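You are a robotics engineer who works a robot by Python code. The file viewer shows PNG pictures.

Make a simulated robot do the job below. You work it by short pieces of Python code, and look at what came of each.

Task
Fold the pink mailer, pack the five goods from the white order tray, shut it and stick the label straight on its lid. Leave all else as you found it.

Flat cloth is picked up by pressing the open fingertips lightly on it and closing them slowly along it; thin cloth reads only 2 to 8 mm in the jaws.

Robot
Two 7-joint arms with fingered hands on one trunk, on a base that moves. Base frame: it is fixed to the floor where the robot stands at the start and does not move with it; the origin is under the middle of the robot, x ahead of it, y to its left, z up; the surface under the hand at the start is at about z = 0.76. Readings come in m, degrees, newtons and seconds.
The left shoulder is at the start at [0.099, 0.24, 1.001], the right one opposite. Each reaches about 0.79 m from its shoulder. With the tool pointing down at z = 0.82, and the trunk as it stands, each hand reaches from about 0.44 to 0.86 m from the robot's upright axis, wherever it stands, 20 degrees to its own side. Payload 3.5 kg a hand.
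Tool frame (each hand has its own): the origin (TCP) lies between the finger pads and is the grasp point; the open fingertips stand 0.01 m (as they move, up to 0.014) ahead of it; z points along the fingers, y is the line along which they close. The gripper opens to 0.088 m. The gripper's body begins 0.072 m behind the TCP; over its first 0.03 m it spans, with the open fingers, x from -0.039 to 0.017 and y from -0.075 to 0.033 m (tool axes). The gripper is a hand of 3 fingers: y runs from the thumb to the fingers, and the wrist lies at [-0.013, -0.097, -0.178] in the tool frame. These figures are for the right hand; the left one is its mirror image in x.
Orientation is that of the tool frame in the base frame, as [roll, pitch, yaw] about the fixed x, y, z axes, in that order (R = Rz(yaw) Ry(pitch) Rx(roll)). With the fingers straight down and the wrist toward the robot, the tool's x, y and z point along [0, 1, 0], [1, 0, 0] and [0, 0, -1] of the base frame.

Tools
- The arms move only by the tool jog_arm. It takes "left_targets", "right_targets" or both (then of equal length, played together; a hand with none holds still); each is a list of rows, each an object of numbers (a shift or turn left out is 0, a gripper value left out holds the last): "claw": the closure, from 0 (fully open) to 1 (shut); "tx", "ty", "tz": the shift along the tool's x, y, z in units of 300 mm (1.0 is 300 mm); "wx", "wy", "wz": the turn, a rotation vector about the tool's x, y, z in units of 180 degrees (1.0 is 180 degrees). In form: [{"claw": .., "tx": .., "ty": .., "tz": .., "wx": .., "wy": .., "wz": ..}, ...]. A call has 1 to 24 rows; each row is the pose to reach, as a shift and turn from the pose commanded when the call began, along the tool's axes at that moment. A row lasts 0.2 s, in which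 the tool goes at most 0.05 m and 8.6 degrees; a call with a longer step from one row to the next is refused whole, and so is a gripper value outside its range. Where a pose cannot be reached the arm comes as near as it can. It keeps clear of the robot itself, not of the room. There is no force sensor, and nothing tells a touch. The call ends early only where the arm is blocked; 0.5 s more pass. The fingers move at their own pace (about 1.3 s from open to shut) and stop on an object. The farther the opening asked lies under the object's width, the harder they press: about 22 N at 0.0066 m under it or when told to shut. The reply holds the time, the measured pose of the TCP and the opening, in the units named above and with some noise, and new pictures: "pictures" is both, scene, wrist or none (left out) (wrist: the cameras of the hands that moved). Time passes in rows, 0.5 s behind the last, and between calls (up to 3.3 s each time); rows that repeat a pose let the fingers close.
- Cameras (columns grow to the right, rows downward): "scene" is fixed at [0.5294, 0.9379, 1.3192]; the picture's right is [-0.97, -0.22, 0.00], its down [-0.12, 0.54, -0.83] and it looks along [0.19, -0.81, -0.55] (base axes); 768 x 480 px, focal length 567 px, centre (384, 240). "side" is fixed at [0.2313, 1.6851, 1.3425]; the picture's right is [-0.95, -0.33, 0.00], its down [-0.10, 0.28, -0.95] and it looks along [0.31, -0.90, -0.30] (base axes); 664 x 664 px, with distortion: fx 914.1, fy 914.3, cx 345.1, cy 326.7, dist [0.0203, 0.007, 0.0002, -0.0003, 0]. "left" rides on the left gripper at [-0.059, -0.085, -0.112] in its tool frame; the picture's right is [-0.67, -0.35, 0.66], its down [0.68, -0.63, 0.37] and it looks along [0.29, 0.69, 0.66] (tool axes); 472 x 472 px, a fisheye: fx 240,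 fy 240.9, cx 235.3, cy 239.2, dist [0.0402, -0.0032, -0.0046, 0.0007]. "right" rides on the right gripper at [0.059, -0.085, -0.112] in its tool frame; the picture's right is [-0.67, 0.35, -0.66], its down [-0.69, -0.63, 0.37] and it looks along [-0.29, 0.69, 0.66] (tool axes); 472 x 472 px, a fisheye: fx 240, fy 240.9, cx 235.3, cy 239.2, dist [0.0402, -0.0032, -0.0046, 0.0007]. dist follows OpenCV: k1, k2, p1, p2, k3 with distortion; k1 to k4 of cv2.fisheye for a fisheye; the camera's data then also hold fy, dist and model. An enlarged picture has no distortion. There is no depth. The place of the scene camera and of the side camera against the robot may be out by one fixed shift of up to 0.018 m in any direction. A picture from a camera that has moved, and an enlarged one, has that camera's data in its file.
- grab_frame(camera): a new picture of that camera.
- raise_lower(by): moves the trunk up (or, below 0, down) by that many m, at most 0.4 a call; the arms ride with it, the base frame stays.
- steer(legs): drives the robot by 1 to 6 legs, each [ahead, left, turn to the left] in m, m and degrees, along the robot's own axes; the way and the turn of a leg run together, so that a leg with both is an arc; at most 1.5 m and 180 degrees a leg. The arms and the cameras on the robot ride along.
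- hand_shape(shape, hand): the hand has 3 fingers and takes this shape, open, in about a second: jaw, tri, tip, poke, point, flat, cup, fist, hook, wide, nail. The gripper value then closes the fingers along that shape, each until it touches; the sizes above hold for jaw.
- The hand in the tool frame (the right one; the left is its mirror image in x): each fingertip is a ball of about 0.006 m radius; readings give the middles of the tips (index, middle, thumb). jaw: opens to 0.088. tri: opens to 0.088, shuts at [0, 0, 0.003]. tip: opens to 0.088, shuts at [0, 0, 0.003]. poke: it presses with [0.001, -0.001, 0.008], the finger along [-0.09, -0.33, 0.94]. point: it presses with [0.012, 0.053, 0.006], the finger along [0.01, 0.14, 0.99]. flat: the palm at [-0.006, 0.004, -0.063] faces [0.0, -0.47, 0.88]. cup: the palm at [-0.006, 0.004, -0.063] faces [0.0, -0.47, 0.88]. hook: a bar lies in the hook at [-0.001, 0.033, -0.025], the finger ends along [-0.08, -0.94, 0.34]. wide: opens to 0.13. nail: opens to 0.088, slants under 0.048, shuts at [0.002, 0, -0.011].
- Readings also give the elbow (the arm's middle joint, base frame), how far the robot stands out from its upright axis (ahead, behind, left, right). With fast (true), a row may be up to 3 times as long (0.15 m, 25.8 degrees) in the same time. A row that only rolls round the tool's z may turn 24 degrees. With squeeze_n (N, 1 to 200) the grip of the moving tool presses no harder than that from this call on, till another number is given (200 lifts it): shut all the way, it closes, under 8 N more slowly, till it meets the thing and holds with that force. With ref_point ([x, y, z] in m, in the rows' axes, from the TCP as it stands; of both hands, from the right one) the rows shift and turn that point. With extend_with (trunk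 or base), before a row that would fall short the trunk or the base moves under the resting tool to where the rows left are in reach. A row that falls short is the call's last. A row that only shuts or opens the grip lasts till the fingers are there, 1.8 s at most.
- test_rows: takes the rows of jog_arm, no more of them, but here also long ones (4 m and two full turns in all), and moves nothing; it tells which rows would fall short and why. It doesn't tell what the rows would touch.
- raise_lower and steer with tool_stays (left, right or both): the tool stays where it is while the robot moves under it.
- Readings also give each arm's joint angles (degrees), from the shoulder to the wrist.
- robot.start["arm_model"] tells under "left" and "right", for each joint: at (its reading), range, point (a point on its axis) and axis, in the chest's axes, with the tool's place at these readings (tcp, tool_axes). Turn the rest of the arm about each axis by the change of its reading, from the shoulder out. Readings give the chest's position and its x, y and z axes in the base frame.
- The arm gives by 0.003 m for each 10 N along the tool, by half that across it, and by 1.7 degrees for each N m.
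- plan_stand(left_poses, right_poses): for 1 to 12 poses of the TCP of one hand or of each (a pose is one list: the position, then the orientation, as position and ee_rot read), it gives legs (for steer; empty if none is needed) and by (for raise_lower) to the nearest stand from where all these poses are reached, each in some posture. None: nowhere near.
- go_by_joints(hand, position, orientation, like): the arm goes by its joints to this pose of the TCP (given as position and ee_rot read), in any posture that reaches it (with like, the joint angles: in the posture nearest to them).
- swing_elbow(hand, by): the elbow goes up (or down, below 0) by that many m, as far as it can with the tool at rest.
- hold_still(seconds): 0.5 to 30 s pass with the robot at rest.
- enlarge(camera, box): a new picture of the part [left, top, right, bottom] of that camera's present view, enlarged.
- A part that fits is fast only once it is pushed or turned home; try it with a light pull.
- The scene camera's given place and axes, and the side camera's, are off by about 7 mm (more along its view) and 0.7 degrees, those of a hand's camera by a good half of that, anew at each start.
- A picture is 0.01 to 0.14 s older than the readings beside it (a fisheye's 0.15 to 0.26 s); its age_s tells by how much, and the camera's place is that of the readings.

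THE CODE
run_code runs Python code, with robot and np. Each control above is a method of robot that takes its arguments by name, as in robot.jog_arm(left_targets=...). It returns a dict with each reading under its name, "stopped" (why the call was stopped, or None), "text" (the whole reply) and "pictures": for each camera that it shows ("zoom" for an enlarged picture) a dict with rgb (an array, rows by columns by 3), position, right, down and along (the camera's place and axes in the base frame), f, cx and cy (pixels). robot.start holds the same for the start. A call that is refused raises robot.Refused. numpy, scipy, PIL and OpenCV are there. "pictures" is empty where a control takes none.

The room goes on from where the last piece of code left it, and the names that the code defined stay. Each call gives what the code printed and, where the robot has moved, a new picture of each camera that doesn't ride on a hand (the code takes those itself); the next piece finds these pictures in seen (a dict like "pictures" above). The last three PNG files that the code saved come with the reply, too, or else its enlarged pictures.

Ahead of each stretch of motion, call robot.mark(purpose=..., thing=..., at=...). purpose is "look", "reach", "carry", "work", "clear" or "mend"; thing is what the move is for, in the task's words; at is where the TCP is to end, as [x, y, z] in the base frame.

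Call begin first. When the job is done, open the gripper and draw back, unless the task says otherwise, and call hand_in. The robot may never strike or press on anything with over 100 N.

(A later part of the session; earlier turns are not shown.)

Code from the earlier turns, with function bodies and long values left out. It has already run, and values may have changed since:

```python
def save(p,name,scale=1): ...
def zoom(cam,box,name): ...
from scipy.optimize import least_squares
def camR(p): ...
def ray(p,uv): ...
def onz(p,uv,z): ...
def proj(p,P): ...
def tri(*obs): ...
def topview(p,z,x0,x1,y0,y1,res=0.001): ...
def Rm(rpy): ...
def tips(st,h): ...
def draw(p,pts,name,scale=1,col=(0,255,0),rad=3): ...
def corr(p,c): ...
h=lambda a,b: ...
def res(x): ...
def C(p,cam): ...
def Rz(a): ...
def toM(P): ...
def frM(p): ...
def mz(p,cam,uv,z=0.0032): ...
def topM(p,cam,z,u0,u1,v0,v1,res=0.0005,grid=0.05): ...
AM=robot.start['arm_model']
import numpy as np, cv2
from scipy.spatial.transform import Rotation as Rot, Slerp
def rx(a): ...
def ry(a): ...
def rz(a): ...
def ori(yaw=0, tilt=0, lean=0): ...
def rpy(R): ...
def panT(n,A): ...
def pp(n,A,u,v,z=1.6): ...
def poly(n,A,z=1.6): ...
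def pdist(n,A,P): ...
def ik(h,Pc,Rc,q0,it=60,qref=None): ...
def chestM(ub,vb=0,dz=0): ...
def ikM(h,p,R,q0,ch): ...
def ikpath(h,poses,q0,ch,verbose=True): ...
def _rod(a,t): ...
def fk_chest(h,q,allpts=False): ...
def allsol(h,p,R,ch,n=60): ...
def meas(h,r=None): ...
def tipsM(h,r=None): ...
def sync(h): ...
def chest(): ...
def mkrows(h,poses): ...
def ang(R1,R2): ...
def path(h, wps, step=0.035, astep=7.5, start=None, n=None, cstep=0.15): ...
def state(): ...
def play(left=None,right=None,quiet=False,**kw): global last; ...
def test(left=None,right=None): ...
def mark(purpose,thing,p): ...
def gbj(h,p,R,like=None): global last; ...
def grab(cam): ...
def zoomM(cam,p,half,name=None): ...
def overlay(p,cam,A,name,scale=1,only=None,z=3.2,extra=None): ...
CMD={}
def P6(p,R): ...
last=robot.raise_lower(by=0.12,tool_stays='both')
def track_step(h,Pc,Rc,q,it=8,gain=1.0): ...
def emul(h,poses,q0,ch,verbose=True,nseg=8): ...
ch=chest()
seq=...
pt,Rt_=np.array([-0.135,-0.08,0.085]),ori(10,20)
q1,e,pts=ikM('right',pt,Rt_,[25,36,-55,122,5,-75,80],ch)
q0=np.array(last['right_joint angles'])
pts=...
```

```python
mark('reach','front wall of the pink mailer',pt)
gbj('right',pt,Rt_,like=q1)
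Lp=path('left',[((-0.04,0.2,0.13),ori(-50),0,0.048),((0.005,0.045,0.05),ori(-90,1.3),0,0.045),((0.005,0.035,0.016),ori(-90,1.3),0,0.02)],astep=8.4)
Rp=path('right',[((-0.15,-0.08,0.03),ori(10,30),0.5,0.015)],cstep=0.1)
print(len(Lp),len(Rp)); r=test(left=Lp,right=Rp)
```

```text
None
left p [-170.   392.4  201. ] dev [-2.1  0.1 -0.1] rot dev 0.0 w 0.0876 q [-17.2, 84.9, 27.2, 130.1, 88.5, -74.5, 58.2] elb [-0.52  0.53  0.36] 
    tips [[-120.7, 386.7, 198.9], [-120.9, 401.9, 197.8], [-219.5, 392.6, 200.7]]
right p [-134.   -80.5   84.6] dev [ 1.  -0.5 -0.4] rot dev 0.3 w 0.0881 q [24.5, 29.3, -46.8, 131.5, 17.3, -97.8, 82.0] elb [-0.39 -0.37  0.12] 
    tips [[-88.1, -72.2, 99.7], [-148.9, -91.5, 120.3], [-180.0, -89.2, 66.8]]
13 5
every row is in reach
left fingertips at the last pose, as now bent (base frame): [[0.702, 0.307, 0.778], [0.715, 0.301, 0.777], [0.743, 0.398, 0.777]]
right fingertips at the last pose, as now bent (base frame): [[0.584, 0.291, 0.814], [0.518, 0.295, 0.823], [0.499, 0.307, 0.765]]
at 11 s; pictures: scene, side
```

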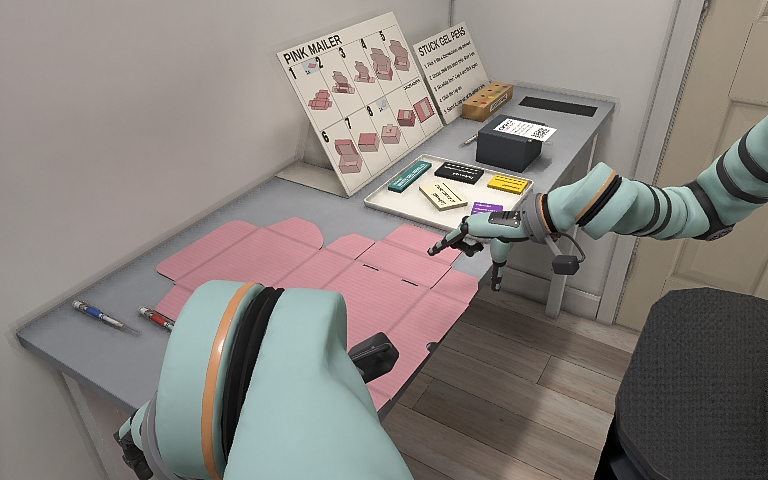

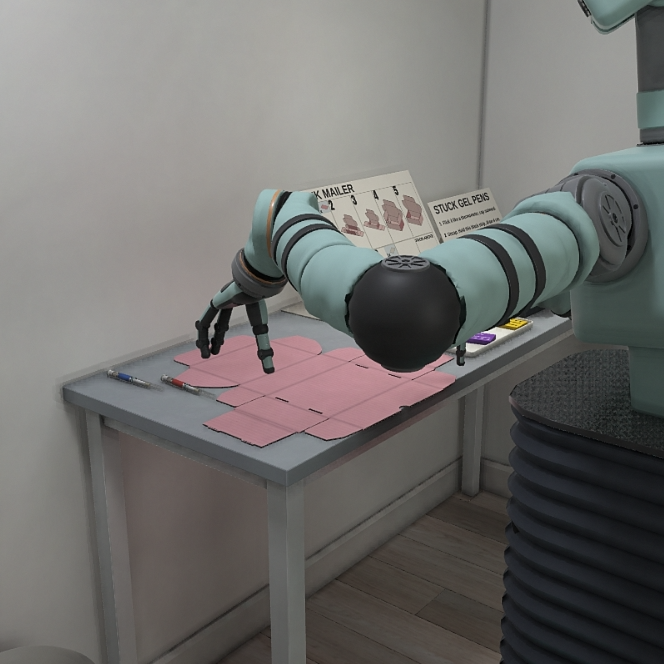

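```python
mark('reach','base of the pink mailer, to hold it',(0.005,0.035,0.009))
play(left=Lp,right=Rp)
print(last['right_fingertips'])
z1=zoomM('scene',(-0.15,-0.08,0.04),45,'a.png'); z2=zoomM('side',(-0.15,-0.08,0.04),55,'b.png')
R1=grab('right'); overlay(R1,'right',{},'c.png',2)
```

```text
left p [ 2.1 34.9 18.3] dev [-2.9 -0.1  2.3] rot dev 0.4 w 0.0876 q [60.5, 22.0, -41.2, 56.9, 105.4, -81.6, -39.9] elb [-0.24  0.27  0.22] 
    tips [[-3.9, -14.4, 17.2], [11.3, -14.3, 16.0], [2.7, 84.4, 17.0]]
right p [-149.4  -80.5   28.9] dev [ 0.6 -0.5 -1.1] rot dev 0.3 w 0.0428 q [18.8, 33.5, -58.0, 124.3, -12.0, -80.0, 91.9] elb [-0.42 -0.39  0.12] 
    tips [[-130.7, -77.4, 51.1], [-170.5, -92.2, 62.4], [-179.7, -86.1, 23.7]]
[[-0.0001, 0.0275, -0.0098], [-0.0078, -0.0031, -0.0404], [-0.0003, -0.0293, -0.0108]]
at 14 s; pictures: scene, side, a.png, b.png, c.png
```

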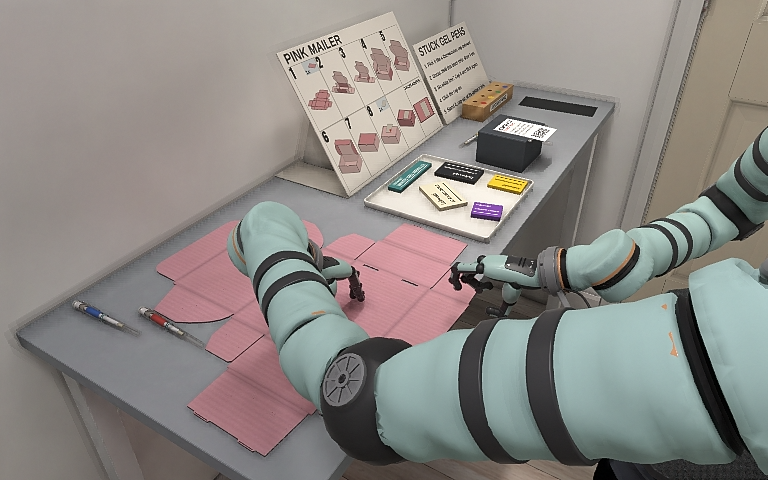

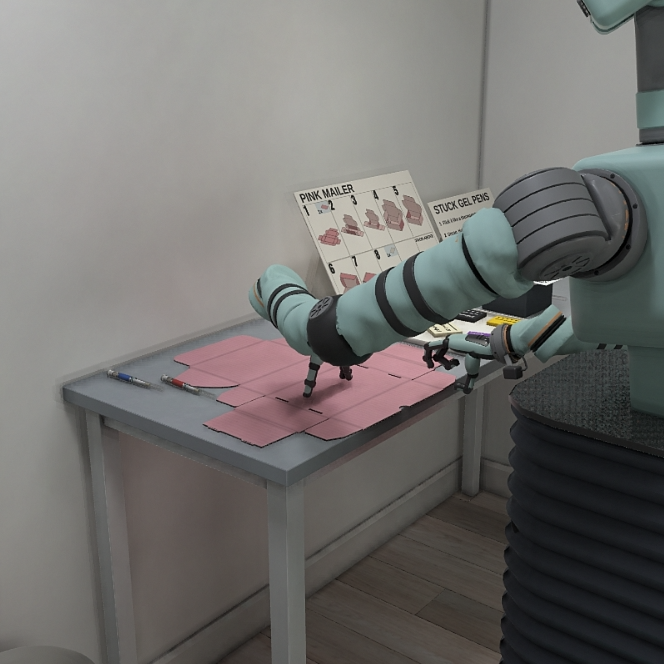

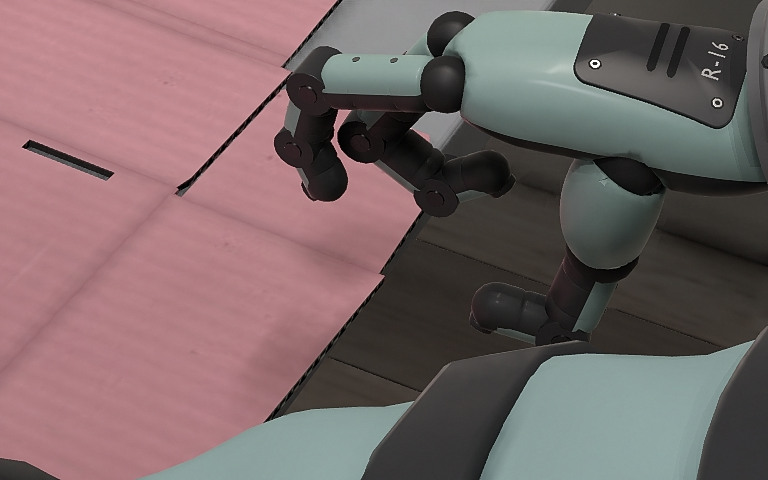

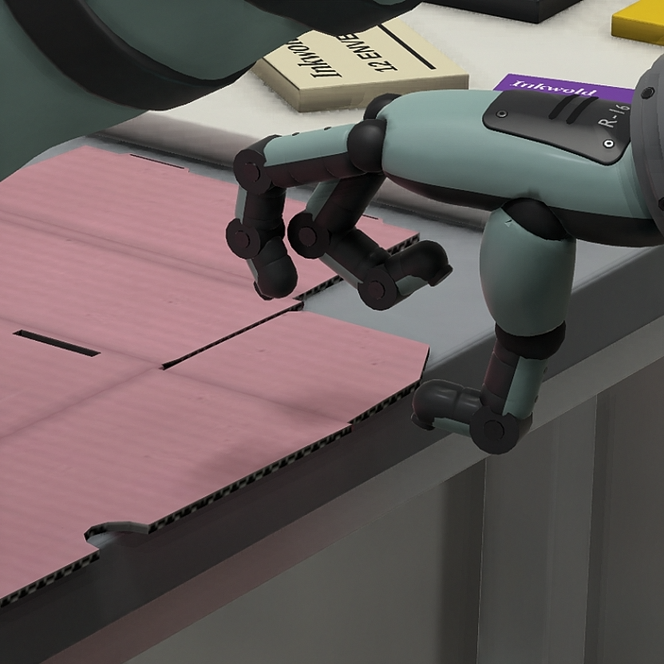

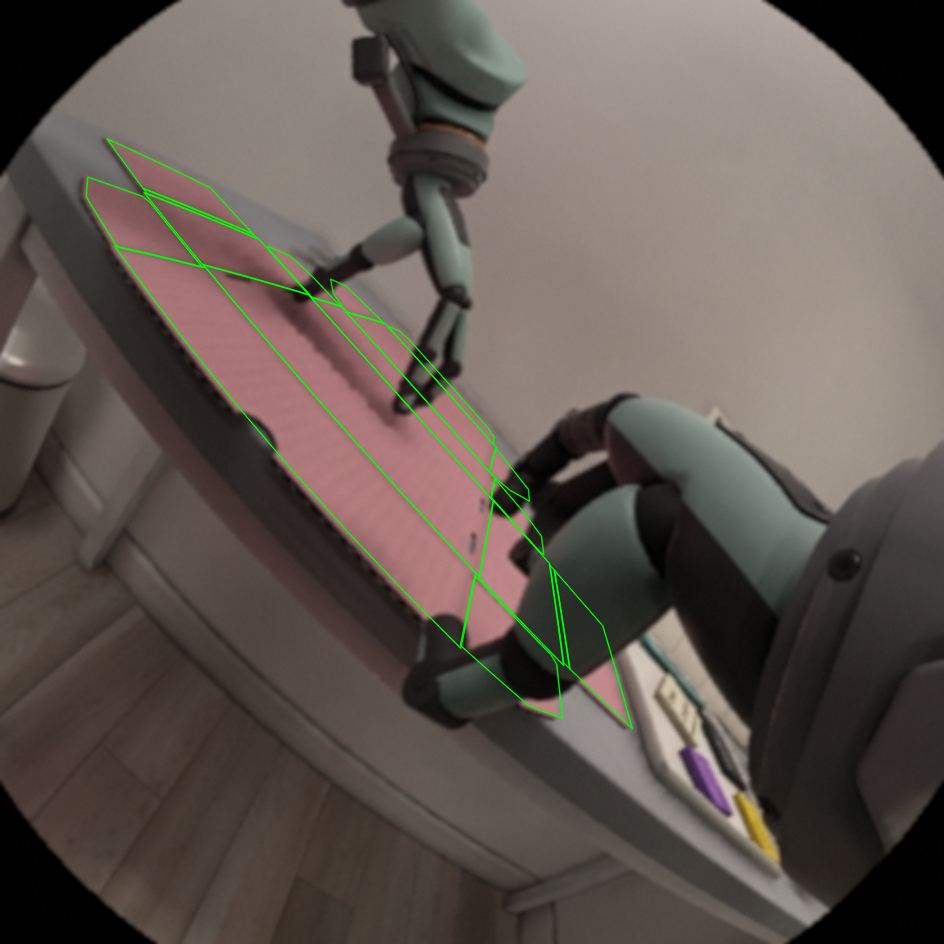

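```python
pr,Rr=meas('right')
for n,a,b in [('th nail',(470,320),(412,423)),('th tip',(497,306),(437,403)),('ix nail',(312,199),(265,299)),('ix tip',(326,180),(277,275)),('ix DIP',(293,147),(241,238)),('ix PIP',(306,92),(253,174)),('ix MCP',(442,85),(366,148)),('mid DIP',(437,199),(375,293)),('mid PIP',(357,140),(305,234)),('th MCP',(600,270),(528,338))]:
    X,e=tri((C(z1,'scene'),a),(C(z2,'side'),b)); print(n,np.round((toM(X)-pr)@Rr*1000,1),np.round(np.array(e)*1000,1))
def resync(h):
    p,R=meas(h); CMD[h]=(p,CMD[h][1])
resync('left'); resync('right')
def at(pt_tool,target,R): return np.array(target,float)-R@np.array(pt_tool)
THB=np.array([-0.0003,-0.0293,-0.0108])
Ra_=ori(10,30)
mark('reach','front wall of the pink mailer',at(THB,(-0.139,-0.085,-0.011),Ra_))
Lp=path('left',[((0.004,0.035,0.0085),None,0,0.004)])
Rp=path('right',[(at(THB,(-0.156,-0.085,-0.009),Ra_),Ra_,0.5,0.022),(at(THB,(-0.139,-0.085,-0.011),Ra_),Ra_,0.5,0.009)])
play(left=Lp,right=Rp)
z2=zoomM('side',(-0.13,-0.08,0.01),55,'a.png'); z3=zoomM('side',(0,0.04,0.01),55,'b.png')
```

```text
th nail [ -0.3 -26.   -4.1] [0.4 0.4]
th tip [ -0.7 -28.3 -13.5] [0.2 0.2]
ix nail [ 0.3 27.2 -5.4] [0.1 0.1]
ix tip [  0.6  28.  -13.9] [0.2 0.2]
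ix DIP [  4.   41.2 -18.3] [0.3 0.3]
ix PIP [  3.9  48.3 -35.9] [0.1 0.1]
ix MCP [  8.1  25.  -66.8] [0.4 0.4]
mid DIP [ -3.4   2.9 -27.4] [0.7 0.7]
mid PIP [ -4.2  28.6 -27. ] [0. 0.]
th MCP [  3.7 -38.8 -48.4] [0.8 0.8]
left p [ 4.4 32.9 10.5] dev [ 0.4 -2.1  2. ] rot dev 0.2 w 0.0874 q [60.6, 20.7, -40.8, 53.7, 105.3, -80.9, -42.7] elb [-0.24  0.26  0.22] 
    tips [[-1.6, -16.4, 9.6], [13.6, -16.4, 8.5], [4.9, 82.4, 9.0]]
right p [-109.8  -78.1   -3.5] dev [-1.   1.3  2.2] rot dev 0.2 w 0.0428 q [23.5, 32.3, -58.5, 112.7, -14.1, -72.2, 95.0] elb [-0.4  -0.38  0.12] 
    tips [[-91.0, -74.9, 18.7], [-130.8, -89.7, 30.0], [-140.1, -83.7, -8.7]]
at 16 s; pictures: scene, side, a.png, b.png
```

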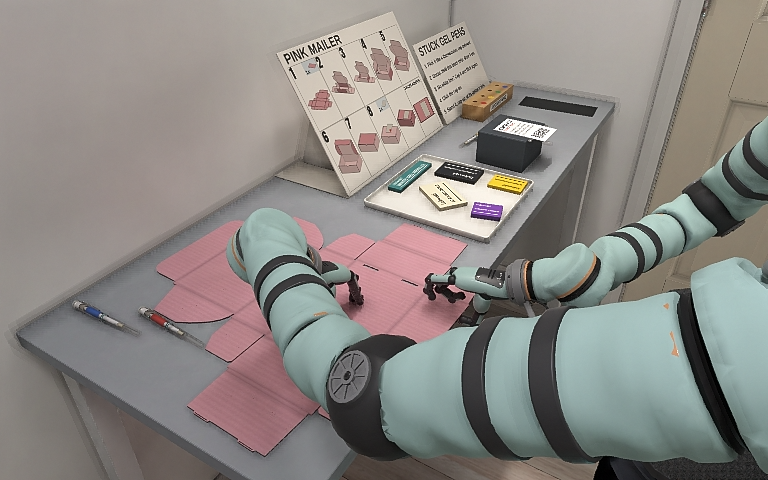

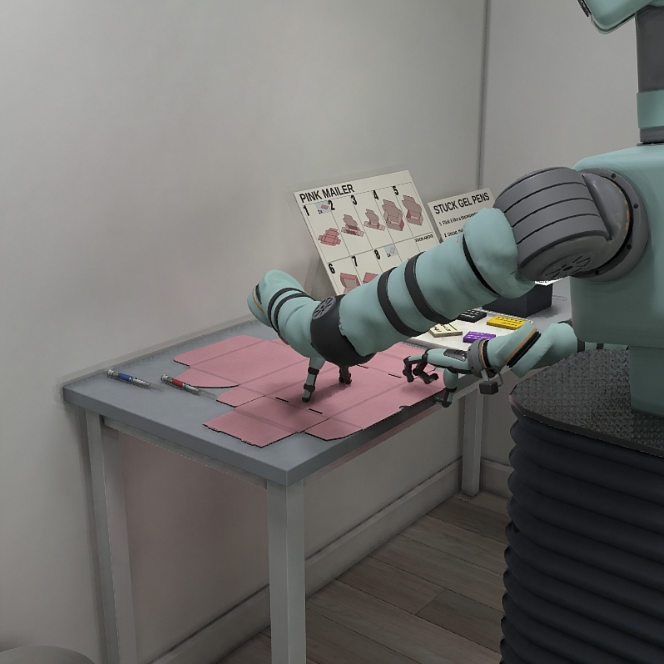

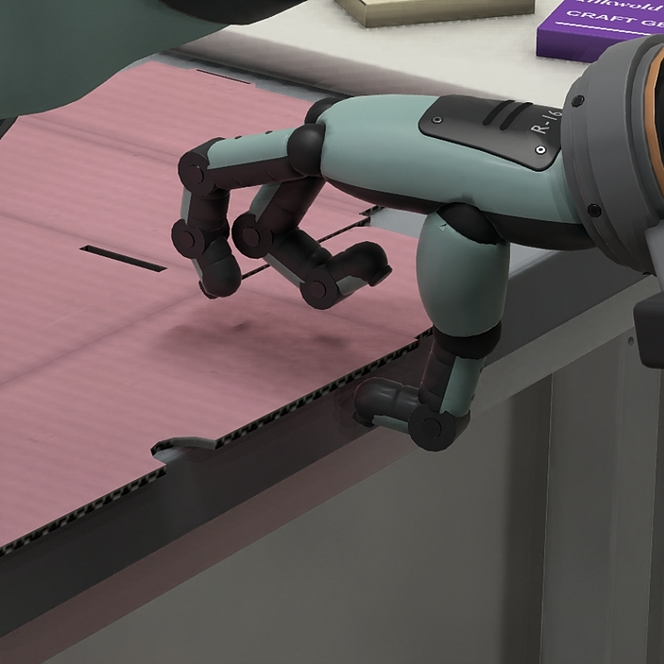

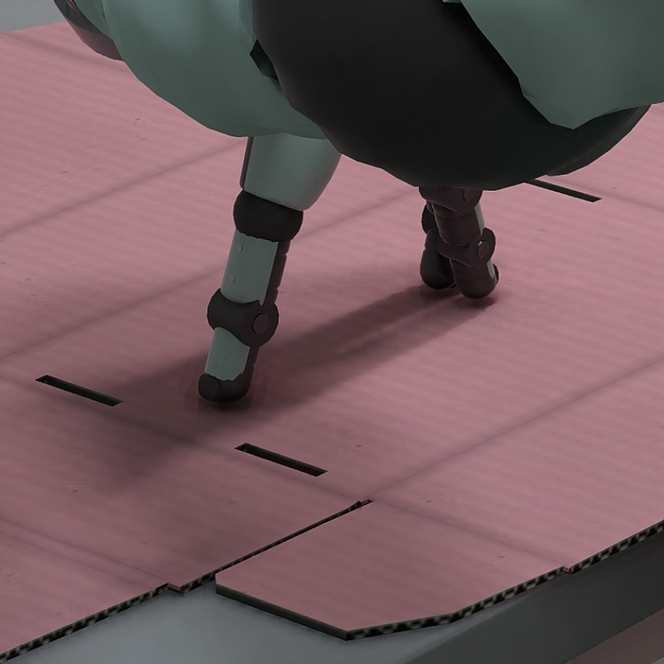

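```python
print(last['left_fingertips'])
def fw(th,r=0.060,off=0.0076,v=-0.085):
    t=np.radians(th); return np.array([-0.070-r*np.cos(t)-off*np.sin(t),v,0.0016+r*np.sin(t)-off*np.cos(t)])
mark('work','front wall of the pink mailer',at(THB,fw(106),Ra_))
Lp=path('left',[((0.004,0.035,0.0055),None,0,0.003)])
w=[(at(THB,(-0.138,-0.085,-0.006),Ra_),Ra_,0.5),(at(THB,(-0.137,-0.085,0.003),Ra_),Ra_,0.5),(at(THB,(-0.134,-0.085,0.013),Ra_),Ra_,0.5)]
w+=[(at(THB,fw(t),Ra_),Ra_,0.5) for t in(30,44,58,72,85,96,106)]
Rp=path('right',w)
play(left=Lp,right=Rp)
print(last['left_fingertips'],last['right_fingertips'])
z2=zoomM('side',(-0.03,0.0,0.03),110); overlay(z2,'side',{'front':106},'a.png')
L1=grab('left'); overlay(L1,'left',{'front':106},'b.png',2)
```

```text
[[-0.0059, 0.0493, 0.002], [0.0093, 0.0492, 0.0031], [0.0004, -0.0495, 0.0004]]
left p [ 5.6 33.4  9.4] dev [ 1.6 -1.6  3.9] rot dev 0.6 w 0.0878 q [60.6, 20.5, -40.5, 53.3, 105.1, -80.3, -43.1] elb [-0.24  0.27  0.22] 
    tips [[0.0, -16.0, 8.9], [16.3, -17.2, 8.2], [5.7, 82.8, 7.4]]
right p [-32.8 -79.3  67.5] dev [-2.3  0.1  0.8] rot dev 0.4 w 0.0437 q [35.4, 32.9, -50.7, 111.7, 4.2, -74.6, 86.8] elb [-0.34 -0.37  0.16] 
    tips [[-14.0, -76.2, 89.6], [-53.9, -90.9, 101.0], [-63.3, -83.9, 64.0]]
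[[-0.0059, 0.0493, 0.002], [0.0104, 0.0506, 0.0028], [0.0004, -0.0495, 0.0004]] [[-0.0001, 0.0275, -0.0098], [-0.0078, -0.0031, -0.0404], [0.0006, -0.0285, -0.0122]]
at 18 s; pictures: scene, side, a.png, b.png
```

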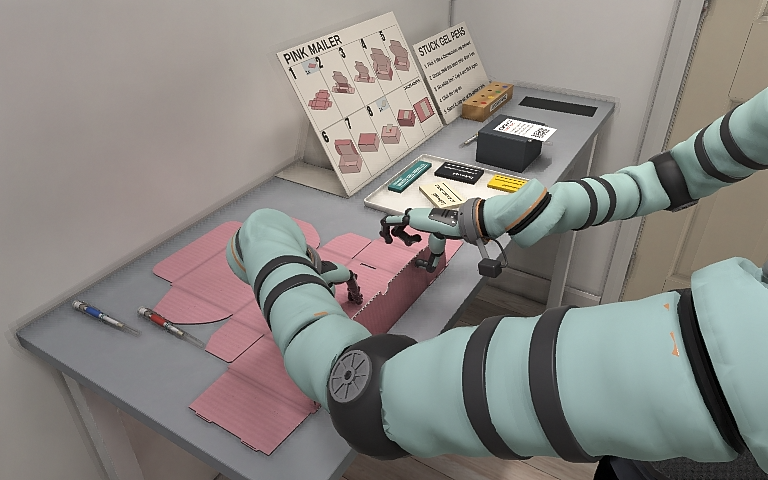

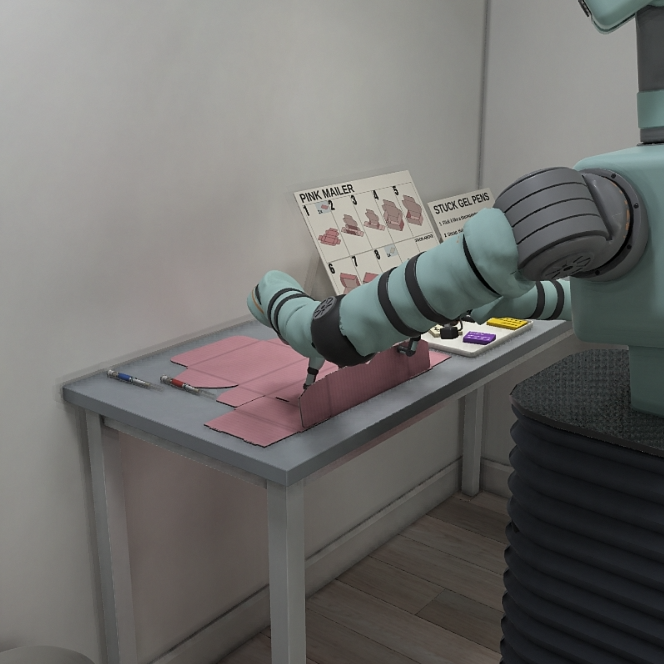

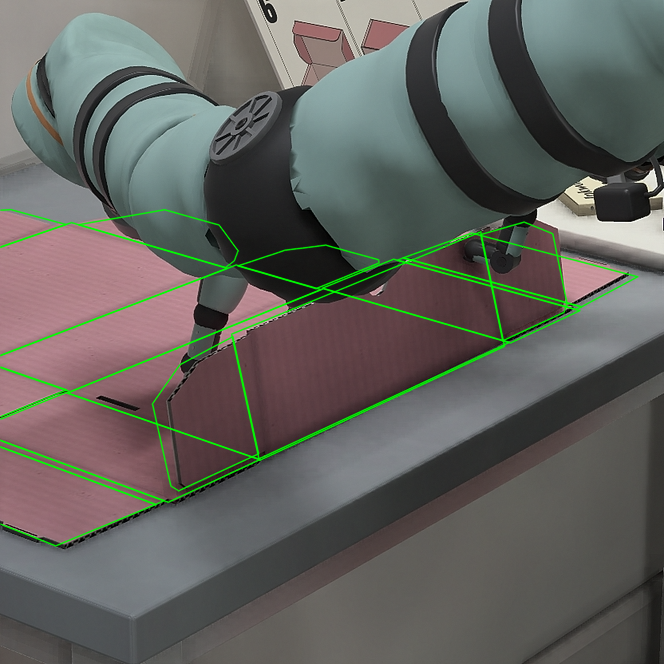

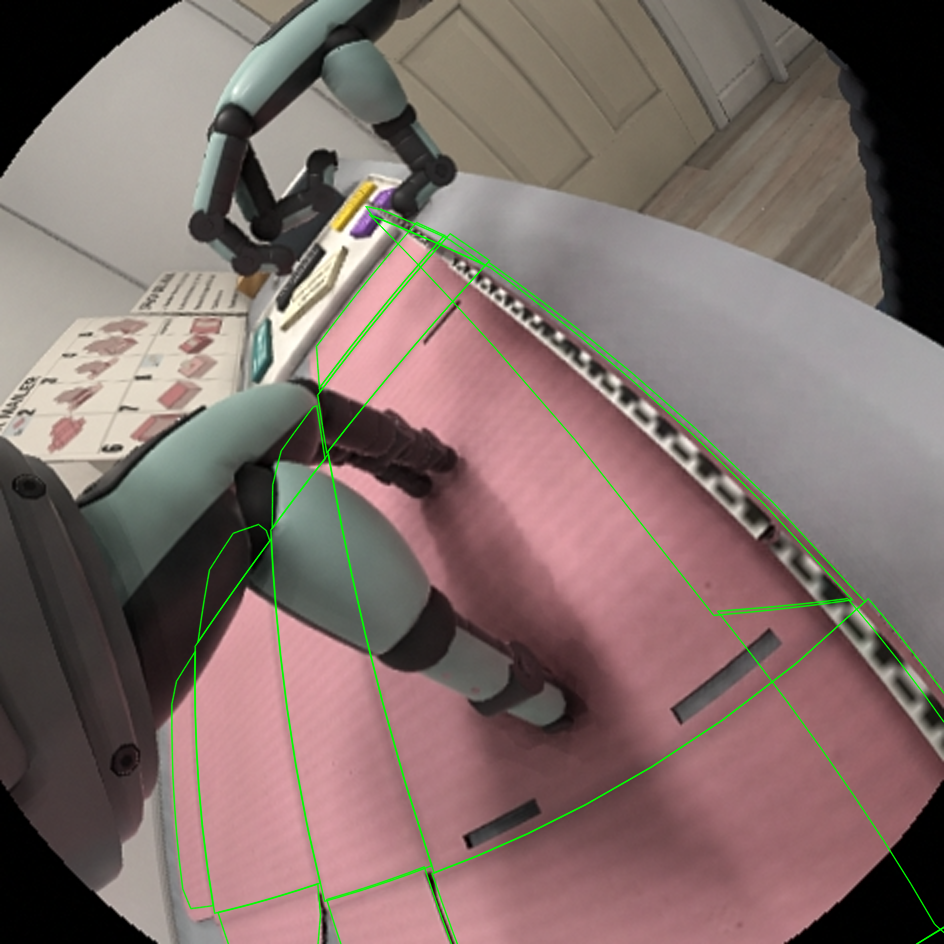

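```python
def fitbox(obs,free,A0,verbose=True):
    # obs: (pic,cam,uv,panel,(u,v,z))
    def f(x):
        A=dict(A0); A.update(zip(free,x)); r=[]
        for p,cam,uv,n,q in obs: r+=list(proj(C(p,cam),frM(pp(n,A,*q)))[0]-uv)
        return np.array(r)
    s=least_squares(f,[A0.get(k,0)+0.01 for k in free],diff_step=None,x_scale=1.0); A=dict(A0); A.update(zip(free,[round(float(a),1) for a in s.x]))
    if verbose: print(A,np.round(s.fun,1))
    return A
A=fitbox([(z2,'side',(178,486),'eFL',(-77.5,173.5,0)),(z2,'side',(170,400),'eFL',(-120.7,173.5,0)),(z2,'side',(57,545),'rollL',(-64,253,3.2)),(z2,'side',(118,403),'base',(37,104.5,3.2)),(z2,'side',(557,228),'eFR',(-120.7,-173.5,0)),(L1,'left',h(725,676),'base',(-37,104.5,3.2)),(L1,'left',h(502,823),'base',(37,104.5,3.2)),(L1,'left',h(442,322),'base',(-37,-104.5,3.2)),(L1,'left',h(767,535),'front',(-138.5,108,1.6))],['du','dv','yaw','front'],{'front':100})
mark('work','front wall of the pink mailer',at(THB,fw(66),Ra_))
play(right=path('right',[(at(THB,fw(t),Ra_),Ra_,0.5) for t in(88,66)]))
z2=zoomM('side',(-0.03,0.0,0.03),110); overlay(z2,'side',{**A,'front':80},'a.png')
L1=grab('left'); overlay(L1,'left',{**A,'front':80},'b.png',2)
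```

```text
{'front': 98.3, 'du': 3.3, 'dv': -0.6, 'yaw': 1.1} [ 1.  -1.1 -1.4  3.2  3.2 -0.  -2.4  0.7  1.4  2.3 -0.4  1.2 -2.1  0.4 -0.3 -1.8 -0.2  0.1]
left p [ 5.7 33.3  9.3] dev [ 1.7 -1.7  3.8] rot dev 0.6 w 0.0878 q [60.6, 20.4, -40.5, 53.1, 105.1, -80.3, -43.3] elb [-0.24  0.27  0.22] 
    tips [[0.0, -16.1, 8.8], [14.4, -16.8, 8.2], [5.8, 82.8, 7.3]]
right p [-71.6 -78.3  59.9] dev [-0.5  1.1  1.3] rot dev 0.3 w 0.0438 q [30.3, 33.1, -52.5, 117.5, 0.4, -78.1, 88.6] elb [-0.36 -0.38  0.14] 
    tips [[-52.9, -75.2, 82.1], [-92.8, -89.9, 93.3], [-101.0, -83.5, 57.1]]
at 19 s; pictures: scene, side, a.png, b.png
```

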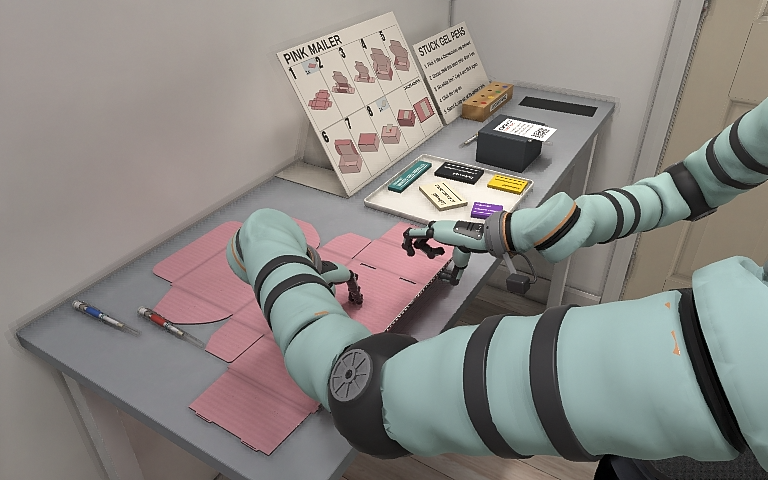

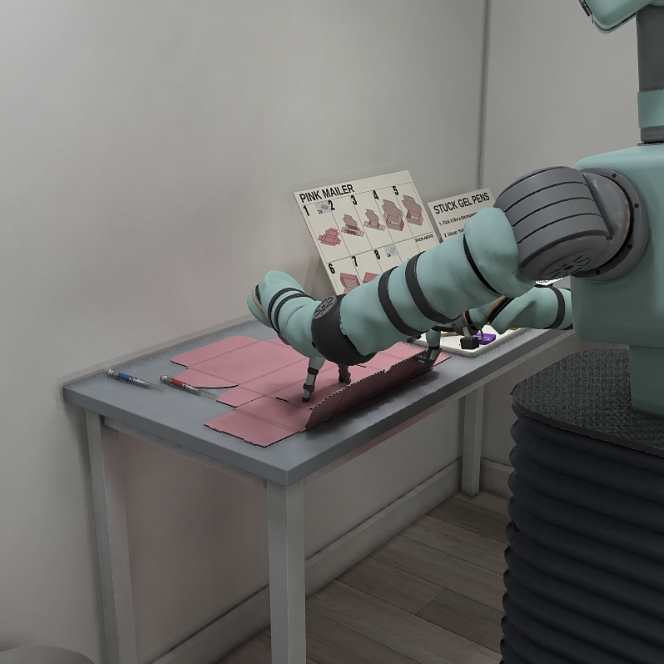

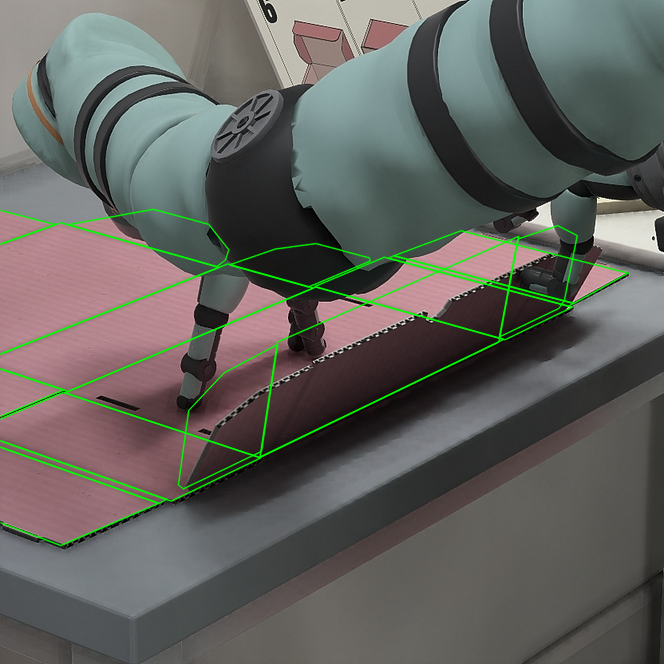

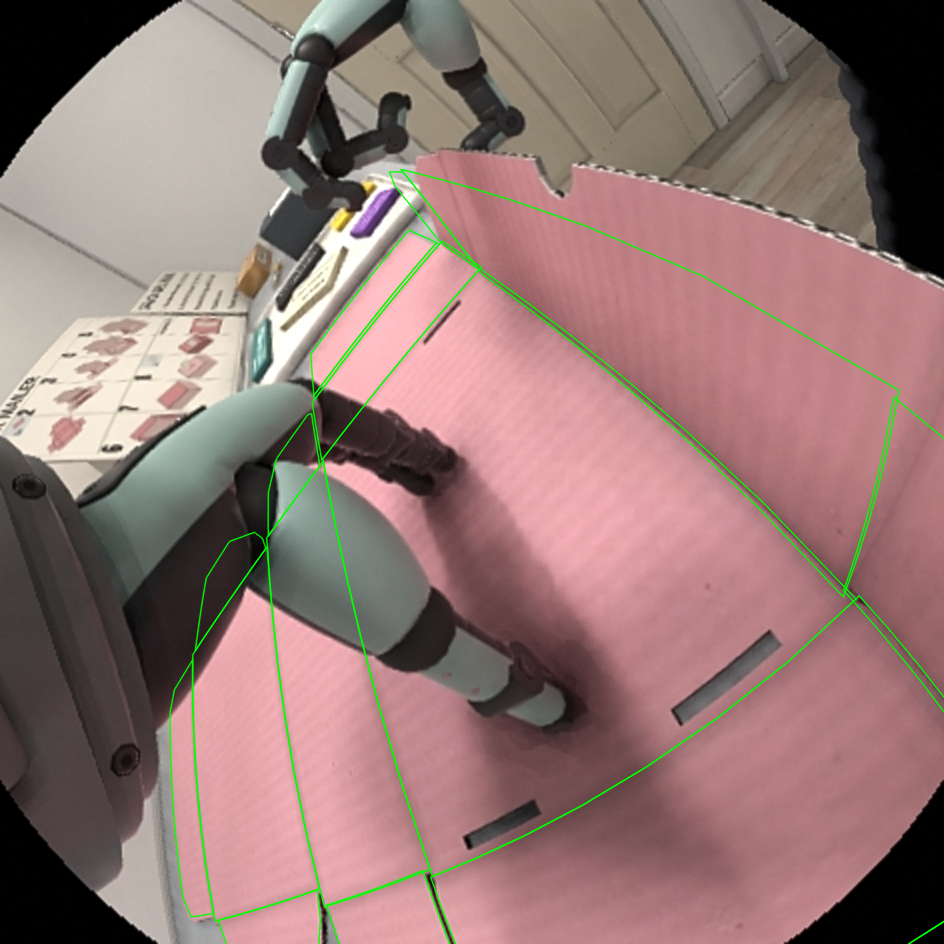

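```python
print(last['right_fingertips'])
A=fitbox([(z2,'side',(219,427),'eFL',(-120.7,173.5,1.6)),(z2,'side',(601,249),'eFR',(-120.7,-173.5,1.6)),(L1,'left',h(575,163),'front',(-138.5,11,1.6)),(L1,'left',h(538,156),'front',(-138.5,-11,1.6))],['front'],A)
z3=zoomM('side',(-0.1,-0.085,0.05),40,'a.png'); z4=zoomM('right',(-0.1,-0.085,0.05),50,'b.png'); z5=zoomM('scene',(-0.1,-0.085,0.05),35,'c.png')
```

```text
[[-0.0001, 0.0275, -0.0098], [-0.0078, -0.0031, -0.0404], [-0.0001, -0.0273, -0.0125]]
{'front': 62.5, 'du': 3.3, 'dv': -0.6, 'yaw': 1.1} [-6.1  0.7 -1.5  0.2  2.4 -1.8  0.9 -1.2]
at 19 s; pictures: a.png, b.png, c.png
```

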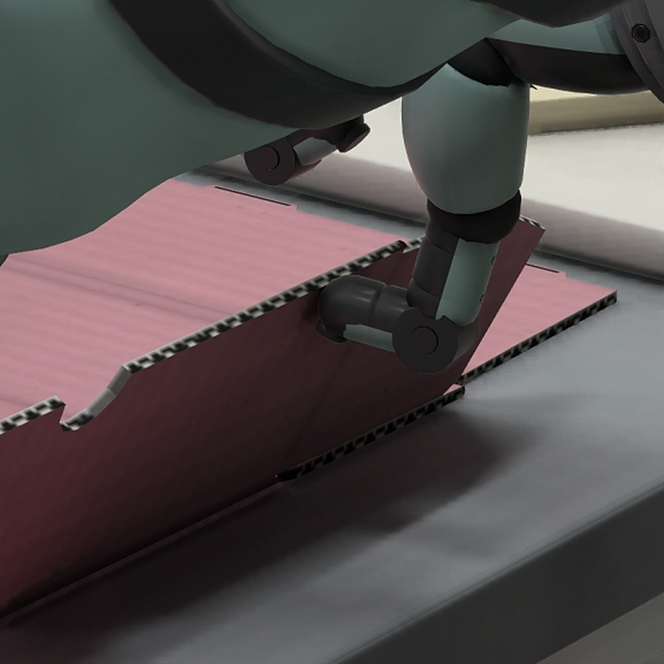

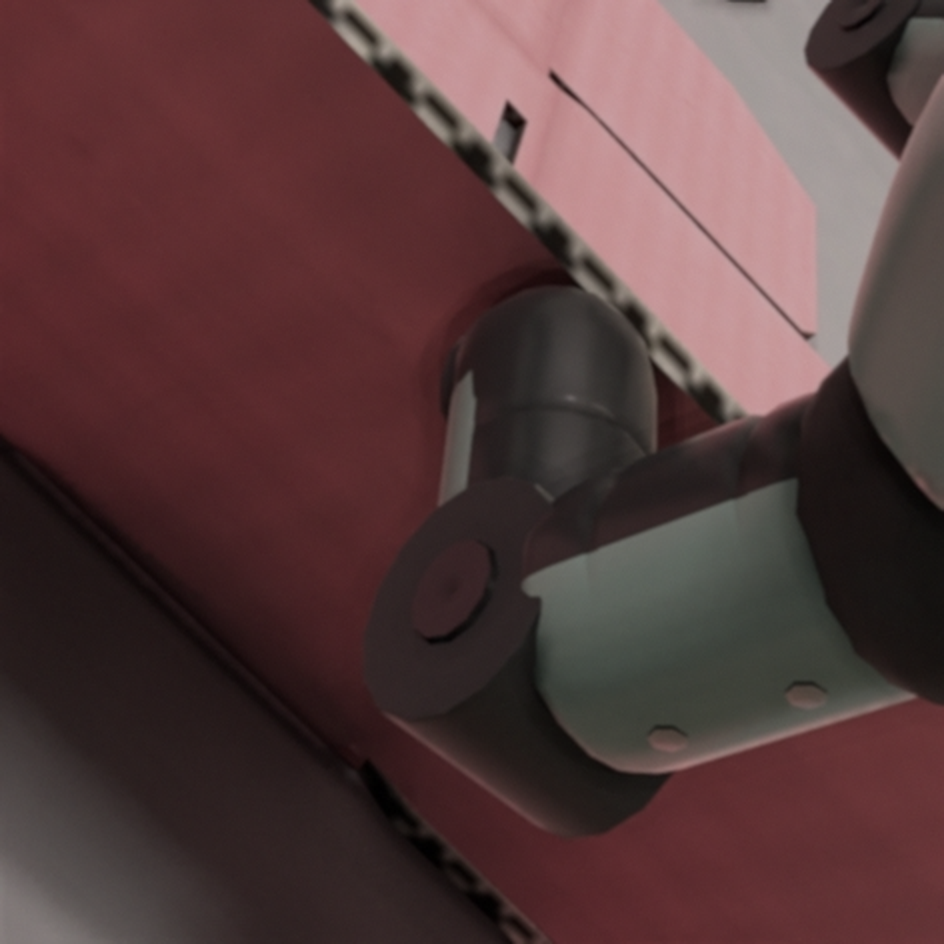

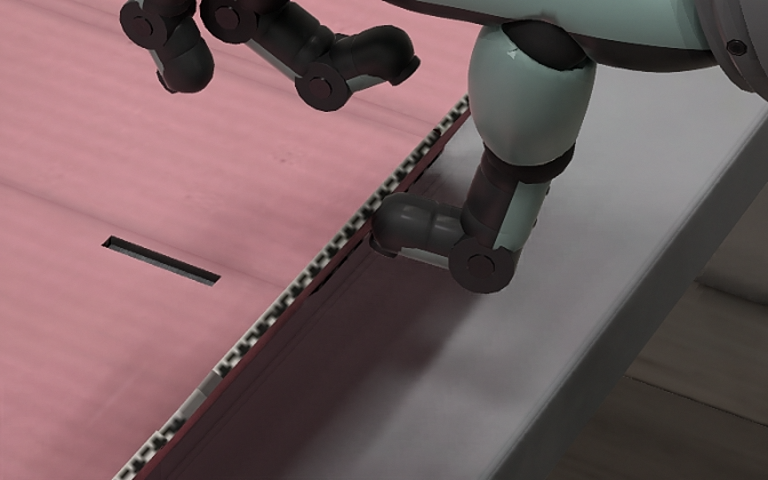

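```python
def fw2(th,r=0.060,off=0.0076,v=-0.085): return pp('front',{**A,'front':th},-70-r*1000,v*1000,1.6-off*1000)
w=[(at(THB,fw2(t,rr,o),Ra_),Ra_,0.5) for t,rr,o in((80,.06,.0076),(98,.06,.0076),(115,.059,.008),(130,.058,.0085),(140,.058,.0085),(145,.058,.008))]
mark('work','front wall of the pink mailer',w[-1][0])
play(right=path('right',w))
z2=zoomM('side',(-0.03,0.0,0.03),110); overlay(z2,'side',{**A,'front':143},'a.png')
w=[(at(THB,fw2(t,rr,o),Ra_),Ra_,0.5) for t,rr,o in((130,.058,.0085),(110,.058,.008),(90,.058,.008),(72,.058,.0076))]
play(right=path('right',w))
z3=zoomM('side',(-0.03,0.0,0.03),110); overlay(z3,'side',{**A,'front':90},'b.png')
L1=grab('left'); overlay(L1,'left',{**A,'front':90},'c.png',2)
```

```text
left p [ 5.5 33.4 10.1] dev [ 1.5 -1.6  4.6] rot dev 0.6 w 0.0817 q [60.5, 20.4, -40.4, 53.1, 105.4, -80.5, -43.6] elb [-0.24  0.27  0.22] 
    tips [[-0.5, -15.9, 9.6], [13.8, -16.7, 9.0], [6.0, 82.9, 8.1]]
right p [  6.  -80.   50.6] dev [-2.1  0.5  3.9] rot dev 0.4 w 0.0438 q [39.4, 31.6, -51.3, 101.4, 2.7, -66.6, 86.5] elb [-0.32 -0.36  0.16] 
    tips [[24.8, -76.9, 72.7], [-15.1, -91.5, 84.2], [-24.4, -85.8, 47.1]]
left p [ 5.7 33.4  9.9] dev [ 1.7 -1.6  4.4] rot dev 0.1 w 0.0785 q [60.7, 20.4, -40.7, 53.0, 105.2, -80.7, -43.1] elb [-0.24  0.26  0.22] 
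    tips [[-0.2, -15.9, 9.0], [14.1, -16.7, 8.3], [4.9, 81.2, 8.3]]
right p [-60.2 -82.   59.8] dev [-0.3 -0.2  0.1] rot dev 0.3 w 0.0434 q [31.6, 33.7, -52.1, 115.9, 1.3, -76.6, 88.4] elb [-0.36 -0.38  0.14] 
    tips [[-41.5, -78.9, 82.0], [-81.4, -93.5, 93.3], [-89.5, -87.3, 56.4]]
at 23 s; pictures: scene, side, a.png, b.png, c.png
```

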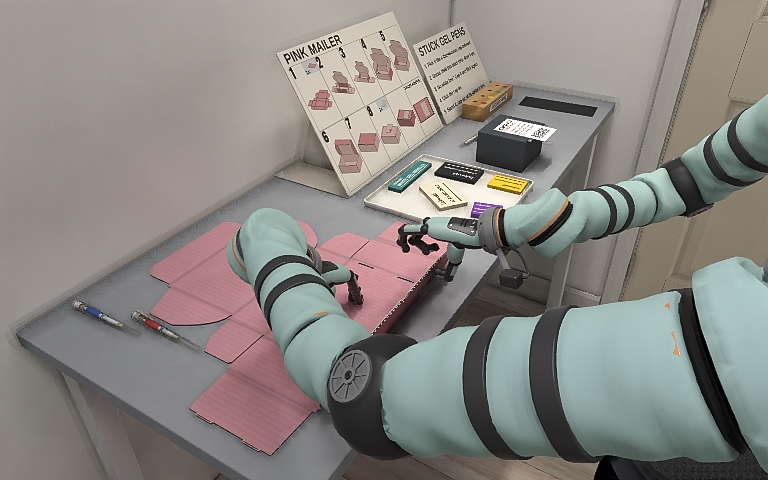

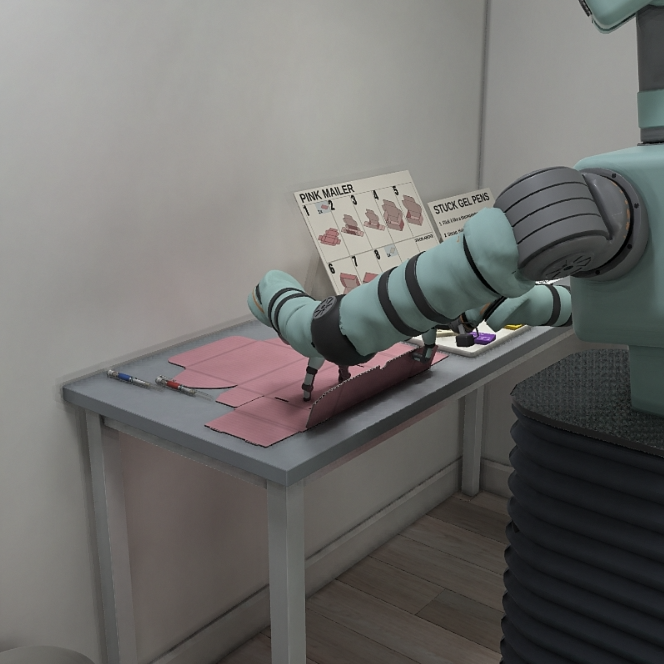

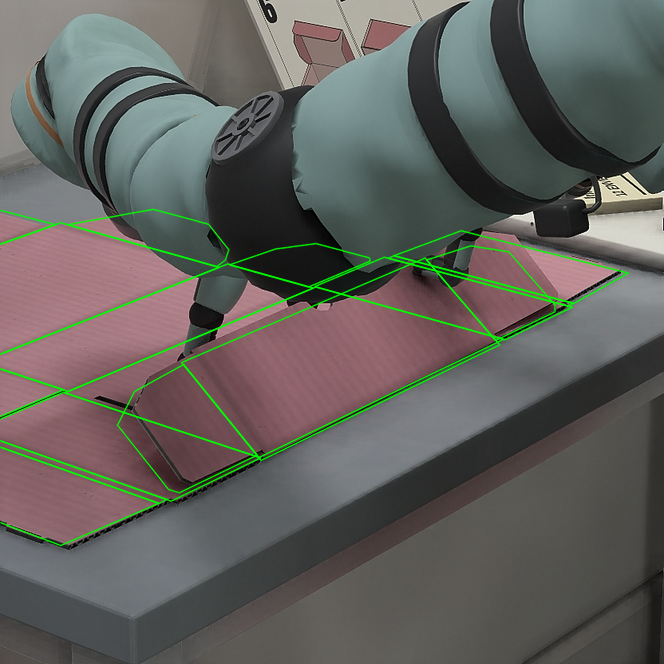

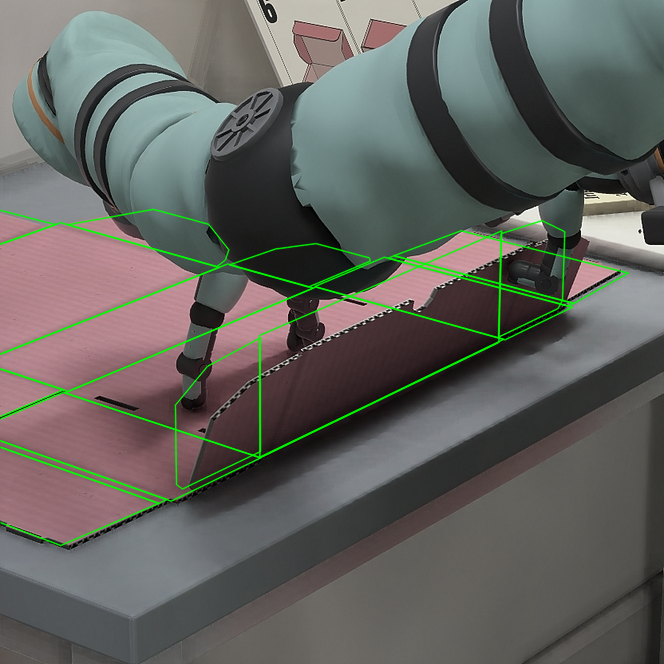

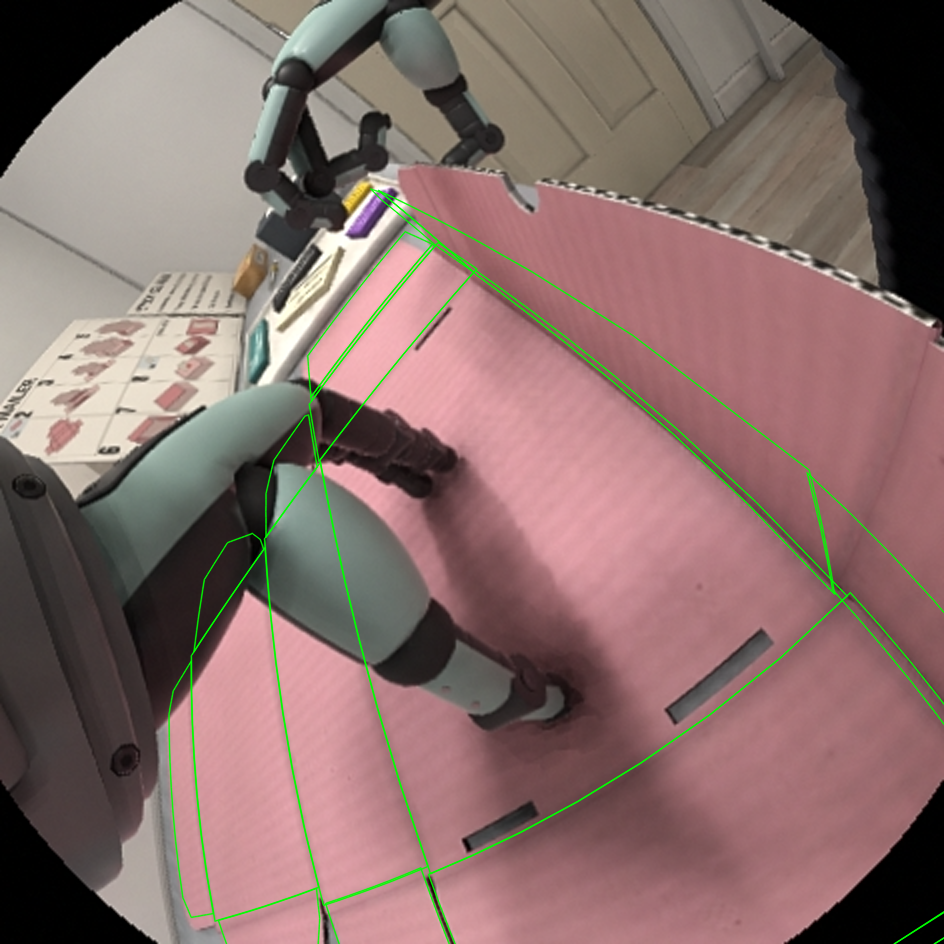

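```python
print(last['right_fingertips'],last['left_fingertips'])
A=fitbox([(z3,'side',(210,418),'eFL',(-120.7,173.5,1.6)),(z3,'side',(589,240),'eFR',(-120.7,-173.5,1.6)),(z3,'side',(68,546),'rollL',(-64,253,3.2)),(z3,'side',(116,403),'base',(37,104.5,3.2)),(L1,'left',h(720,676),'base',(-37,104.5,3.2)),(L1,'left',h(500,826),'base',(37,104.5,3.2)),(L1,'left',h(433,329),'base',(-37,-104.5,3.2)),(L1,'left',h(937,326),'front',(-138.5,108,1.6)),(L1,'left',h(539,182),'front',(-138.5,11,1.6))],['du','dv','yaw','front'],A)
Ao=fitbox([(z2,'side',(134,408),'eFL',(-120.7,173.5,0)),(z2,'side',(182,482),'eFL',(-77.5,173.5,0)),(z2,'side',(519,238),'eFR',(-120.7,-173.5,0))],['front','dz'],{**A,'front':130})
w=[(at(THB,fw2(t,rr,o),Ra_),Ra_,0.5) for t,rr,o in((56,.058,.0076),(40,.058,.0076))]
mark('work','front wall of the pink mailer',w[-1][0])
play(right=path('right',w)); print(last['right_fingertips'])
z3=zoomM('side',(-0.03,0.0,0.03),110); overlay(z3,'side',{**A,'front':40},'b.png')
L1=grab('left'); overlay(L1,'left',{**A,'front':40},'c.png',2)
```

```text
[[-0.0001, 0.0275, -0.0098], [-0.0078, -0.0031, -0.0404], [-0.0003, -0.0275, -0.0118]] [[-0.0059, 0.0493, 0.002], [0.0084, 0.0501, 0.0027], [-0.0009, -0.0478, 0.0005]]
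{'front': 70.4, 'du': 4.4, 'dv': 0.2, 'yaw': 2.1} [-3.2  1.8 -3.6  0.7 -2.5  0.5 -1.1  1.7  0.1 -1.2 -0.9 -0.8  0.3 -2.5 -0.9 -3.2 -0.6 -2.5]
{'front': 128.9, 'du': 4.4, 'dv': 0.2, 'yaw': 2.1, 'dz': 0.8} [ 1.1  1.1 -5.4  1.7 -1.2 -3.1]
left p [ 4.4 33.8 10.8] dev [ 0.4 -1.2  5.3] rot dev 0.2 w 0.0779 q [60.5, 20.4, -40.6, 53.1, 105.1, -80.5, -43.3] elb [-0.24  0.27  0.22] 
    tips [[-1.5, -15.6, 9.9], [14.9, -16.8, 8.9], [4.5, 81.0, 8.6]]
right p [-84.6 -82.5  41.6] dev [-3.1  1.   3.2] rot dev 0.2 w 0.0433 q [27.8, 33.5, -53.8, 116.5, -3.9, -75.5, 89.8] elb [-0.38 -0.38  0.14] 
    tips [[-66.0, -79.3, 63.9], [-106.8, -94.4, 76.1], [-113.8, -87.9, 38.0]]
[[-0.0001, 0.0275, -0.0098], [-0.0079, -0.0034, -0.0419], [-0.0003, -0.0275, -0.0118]]
at 25 s; pictures: scene, side, b.png, c.png
```

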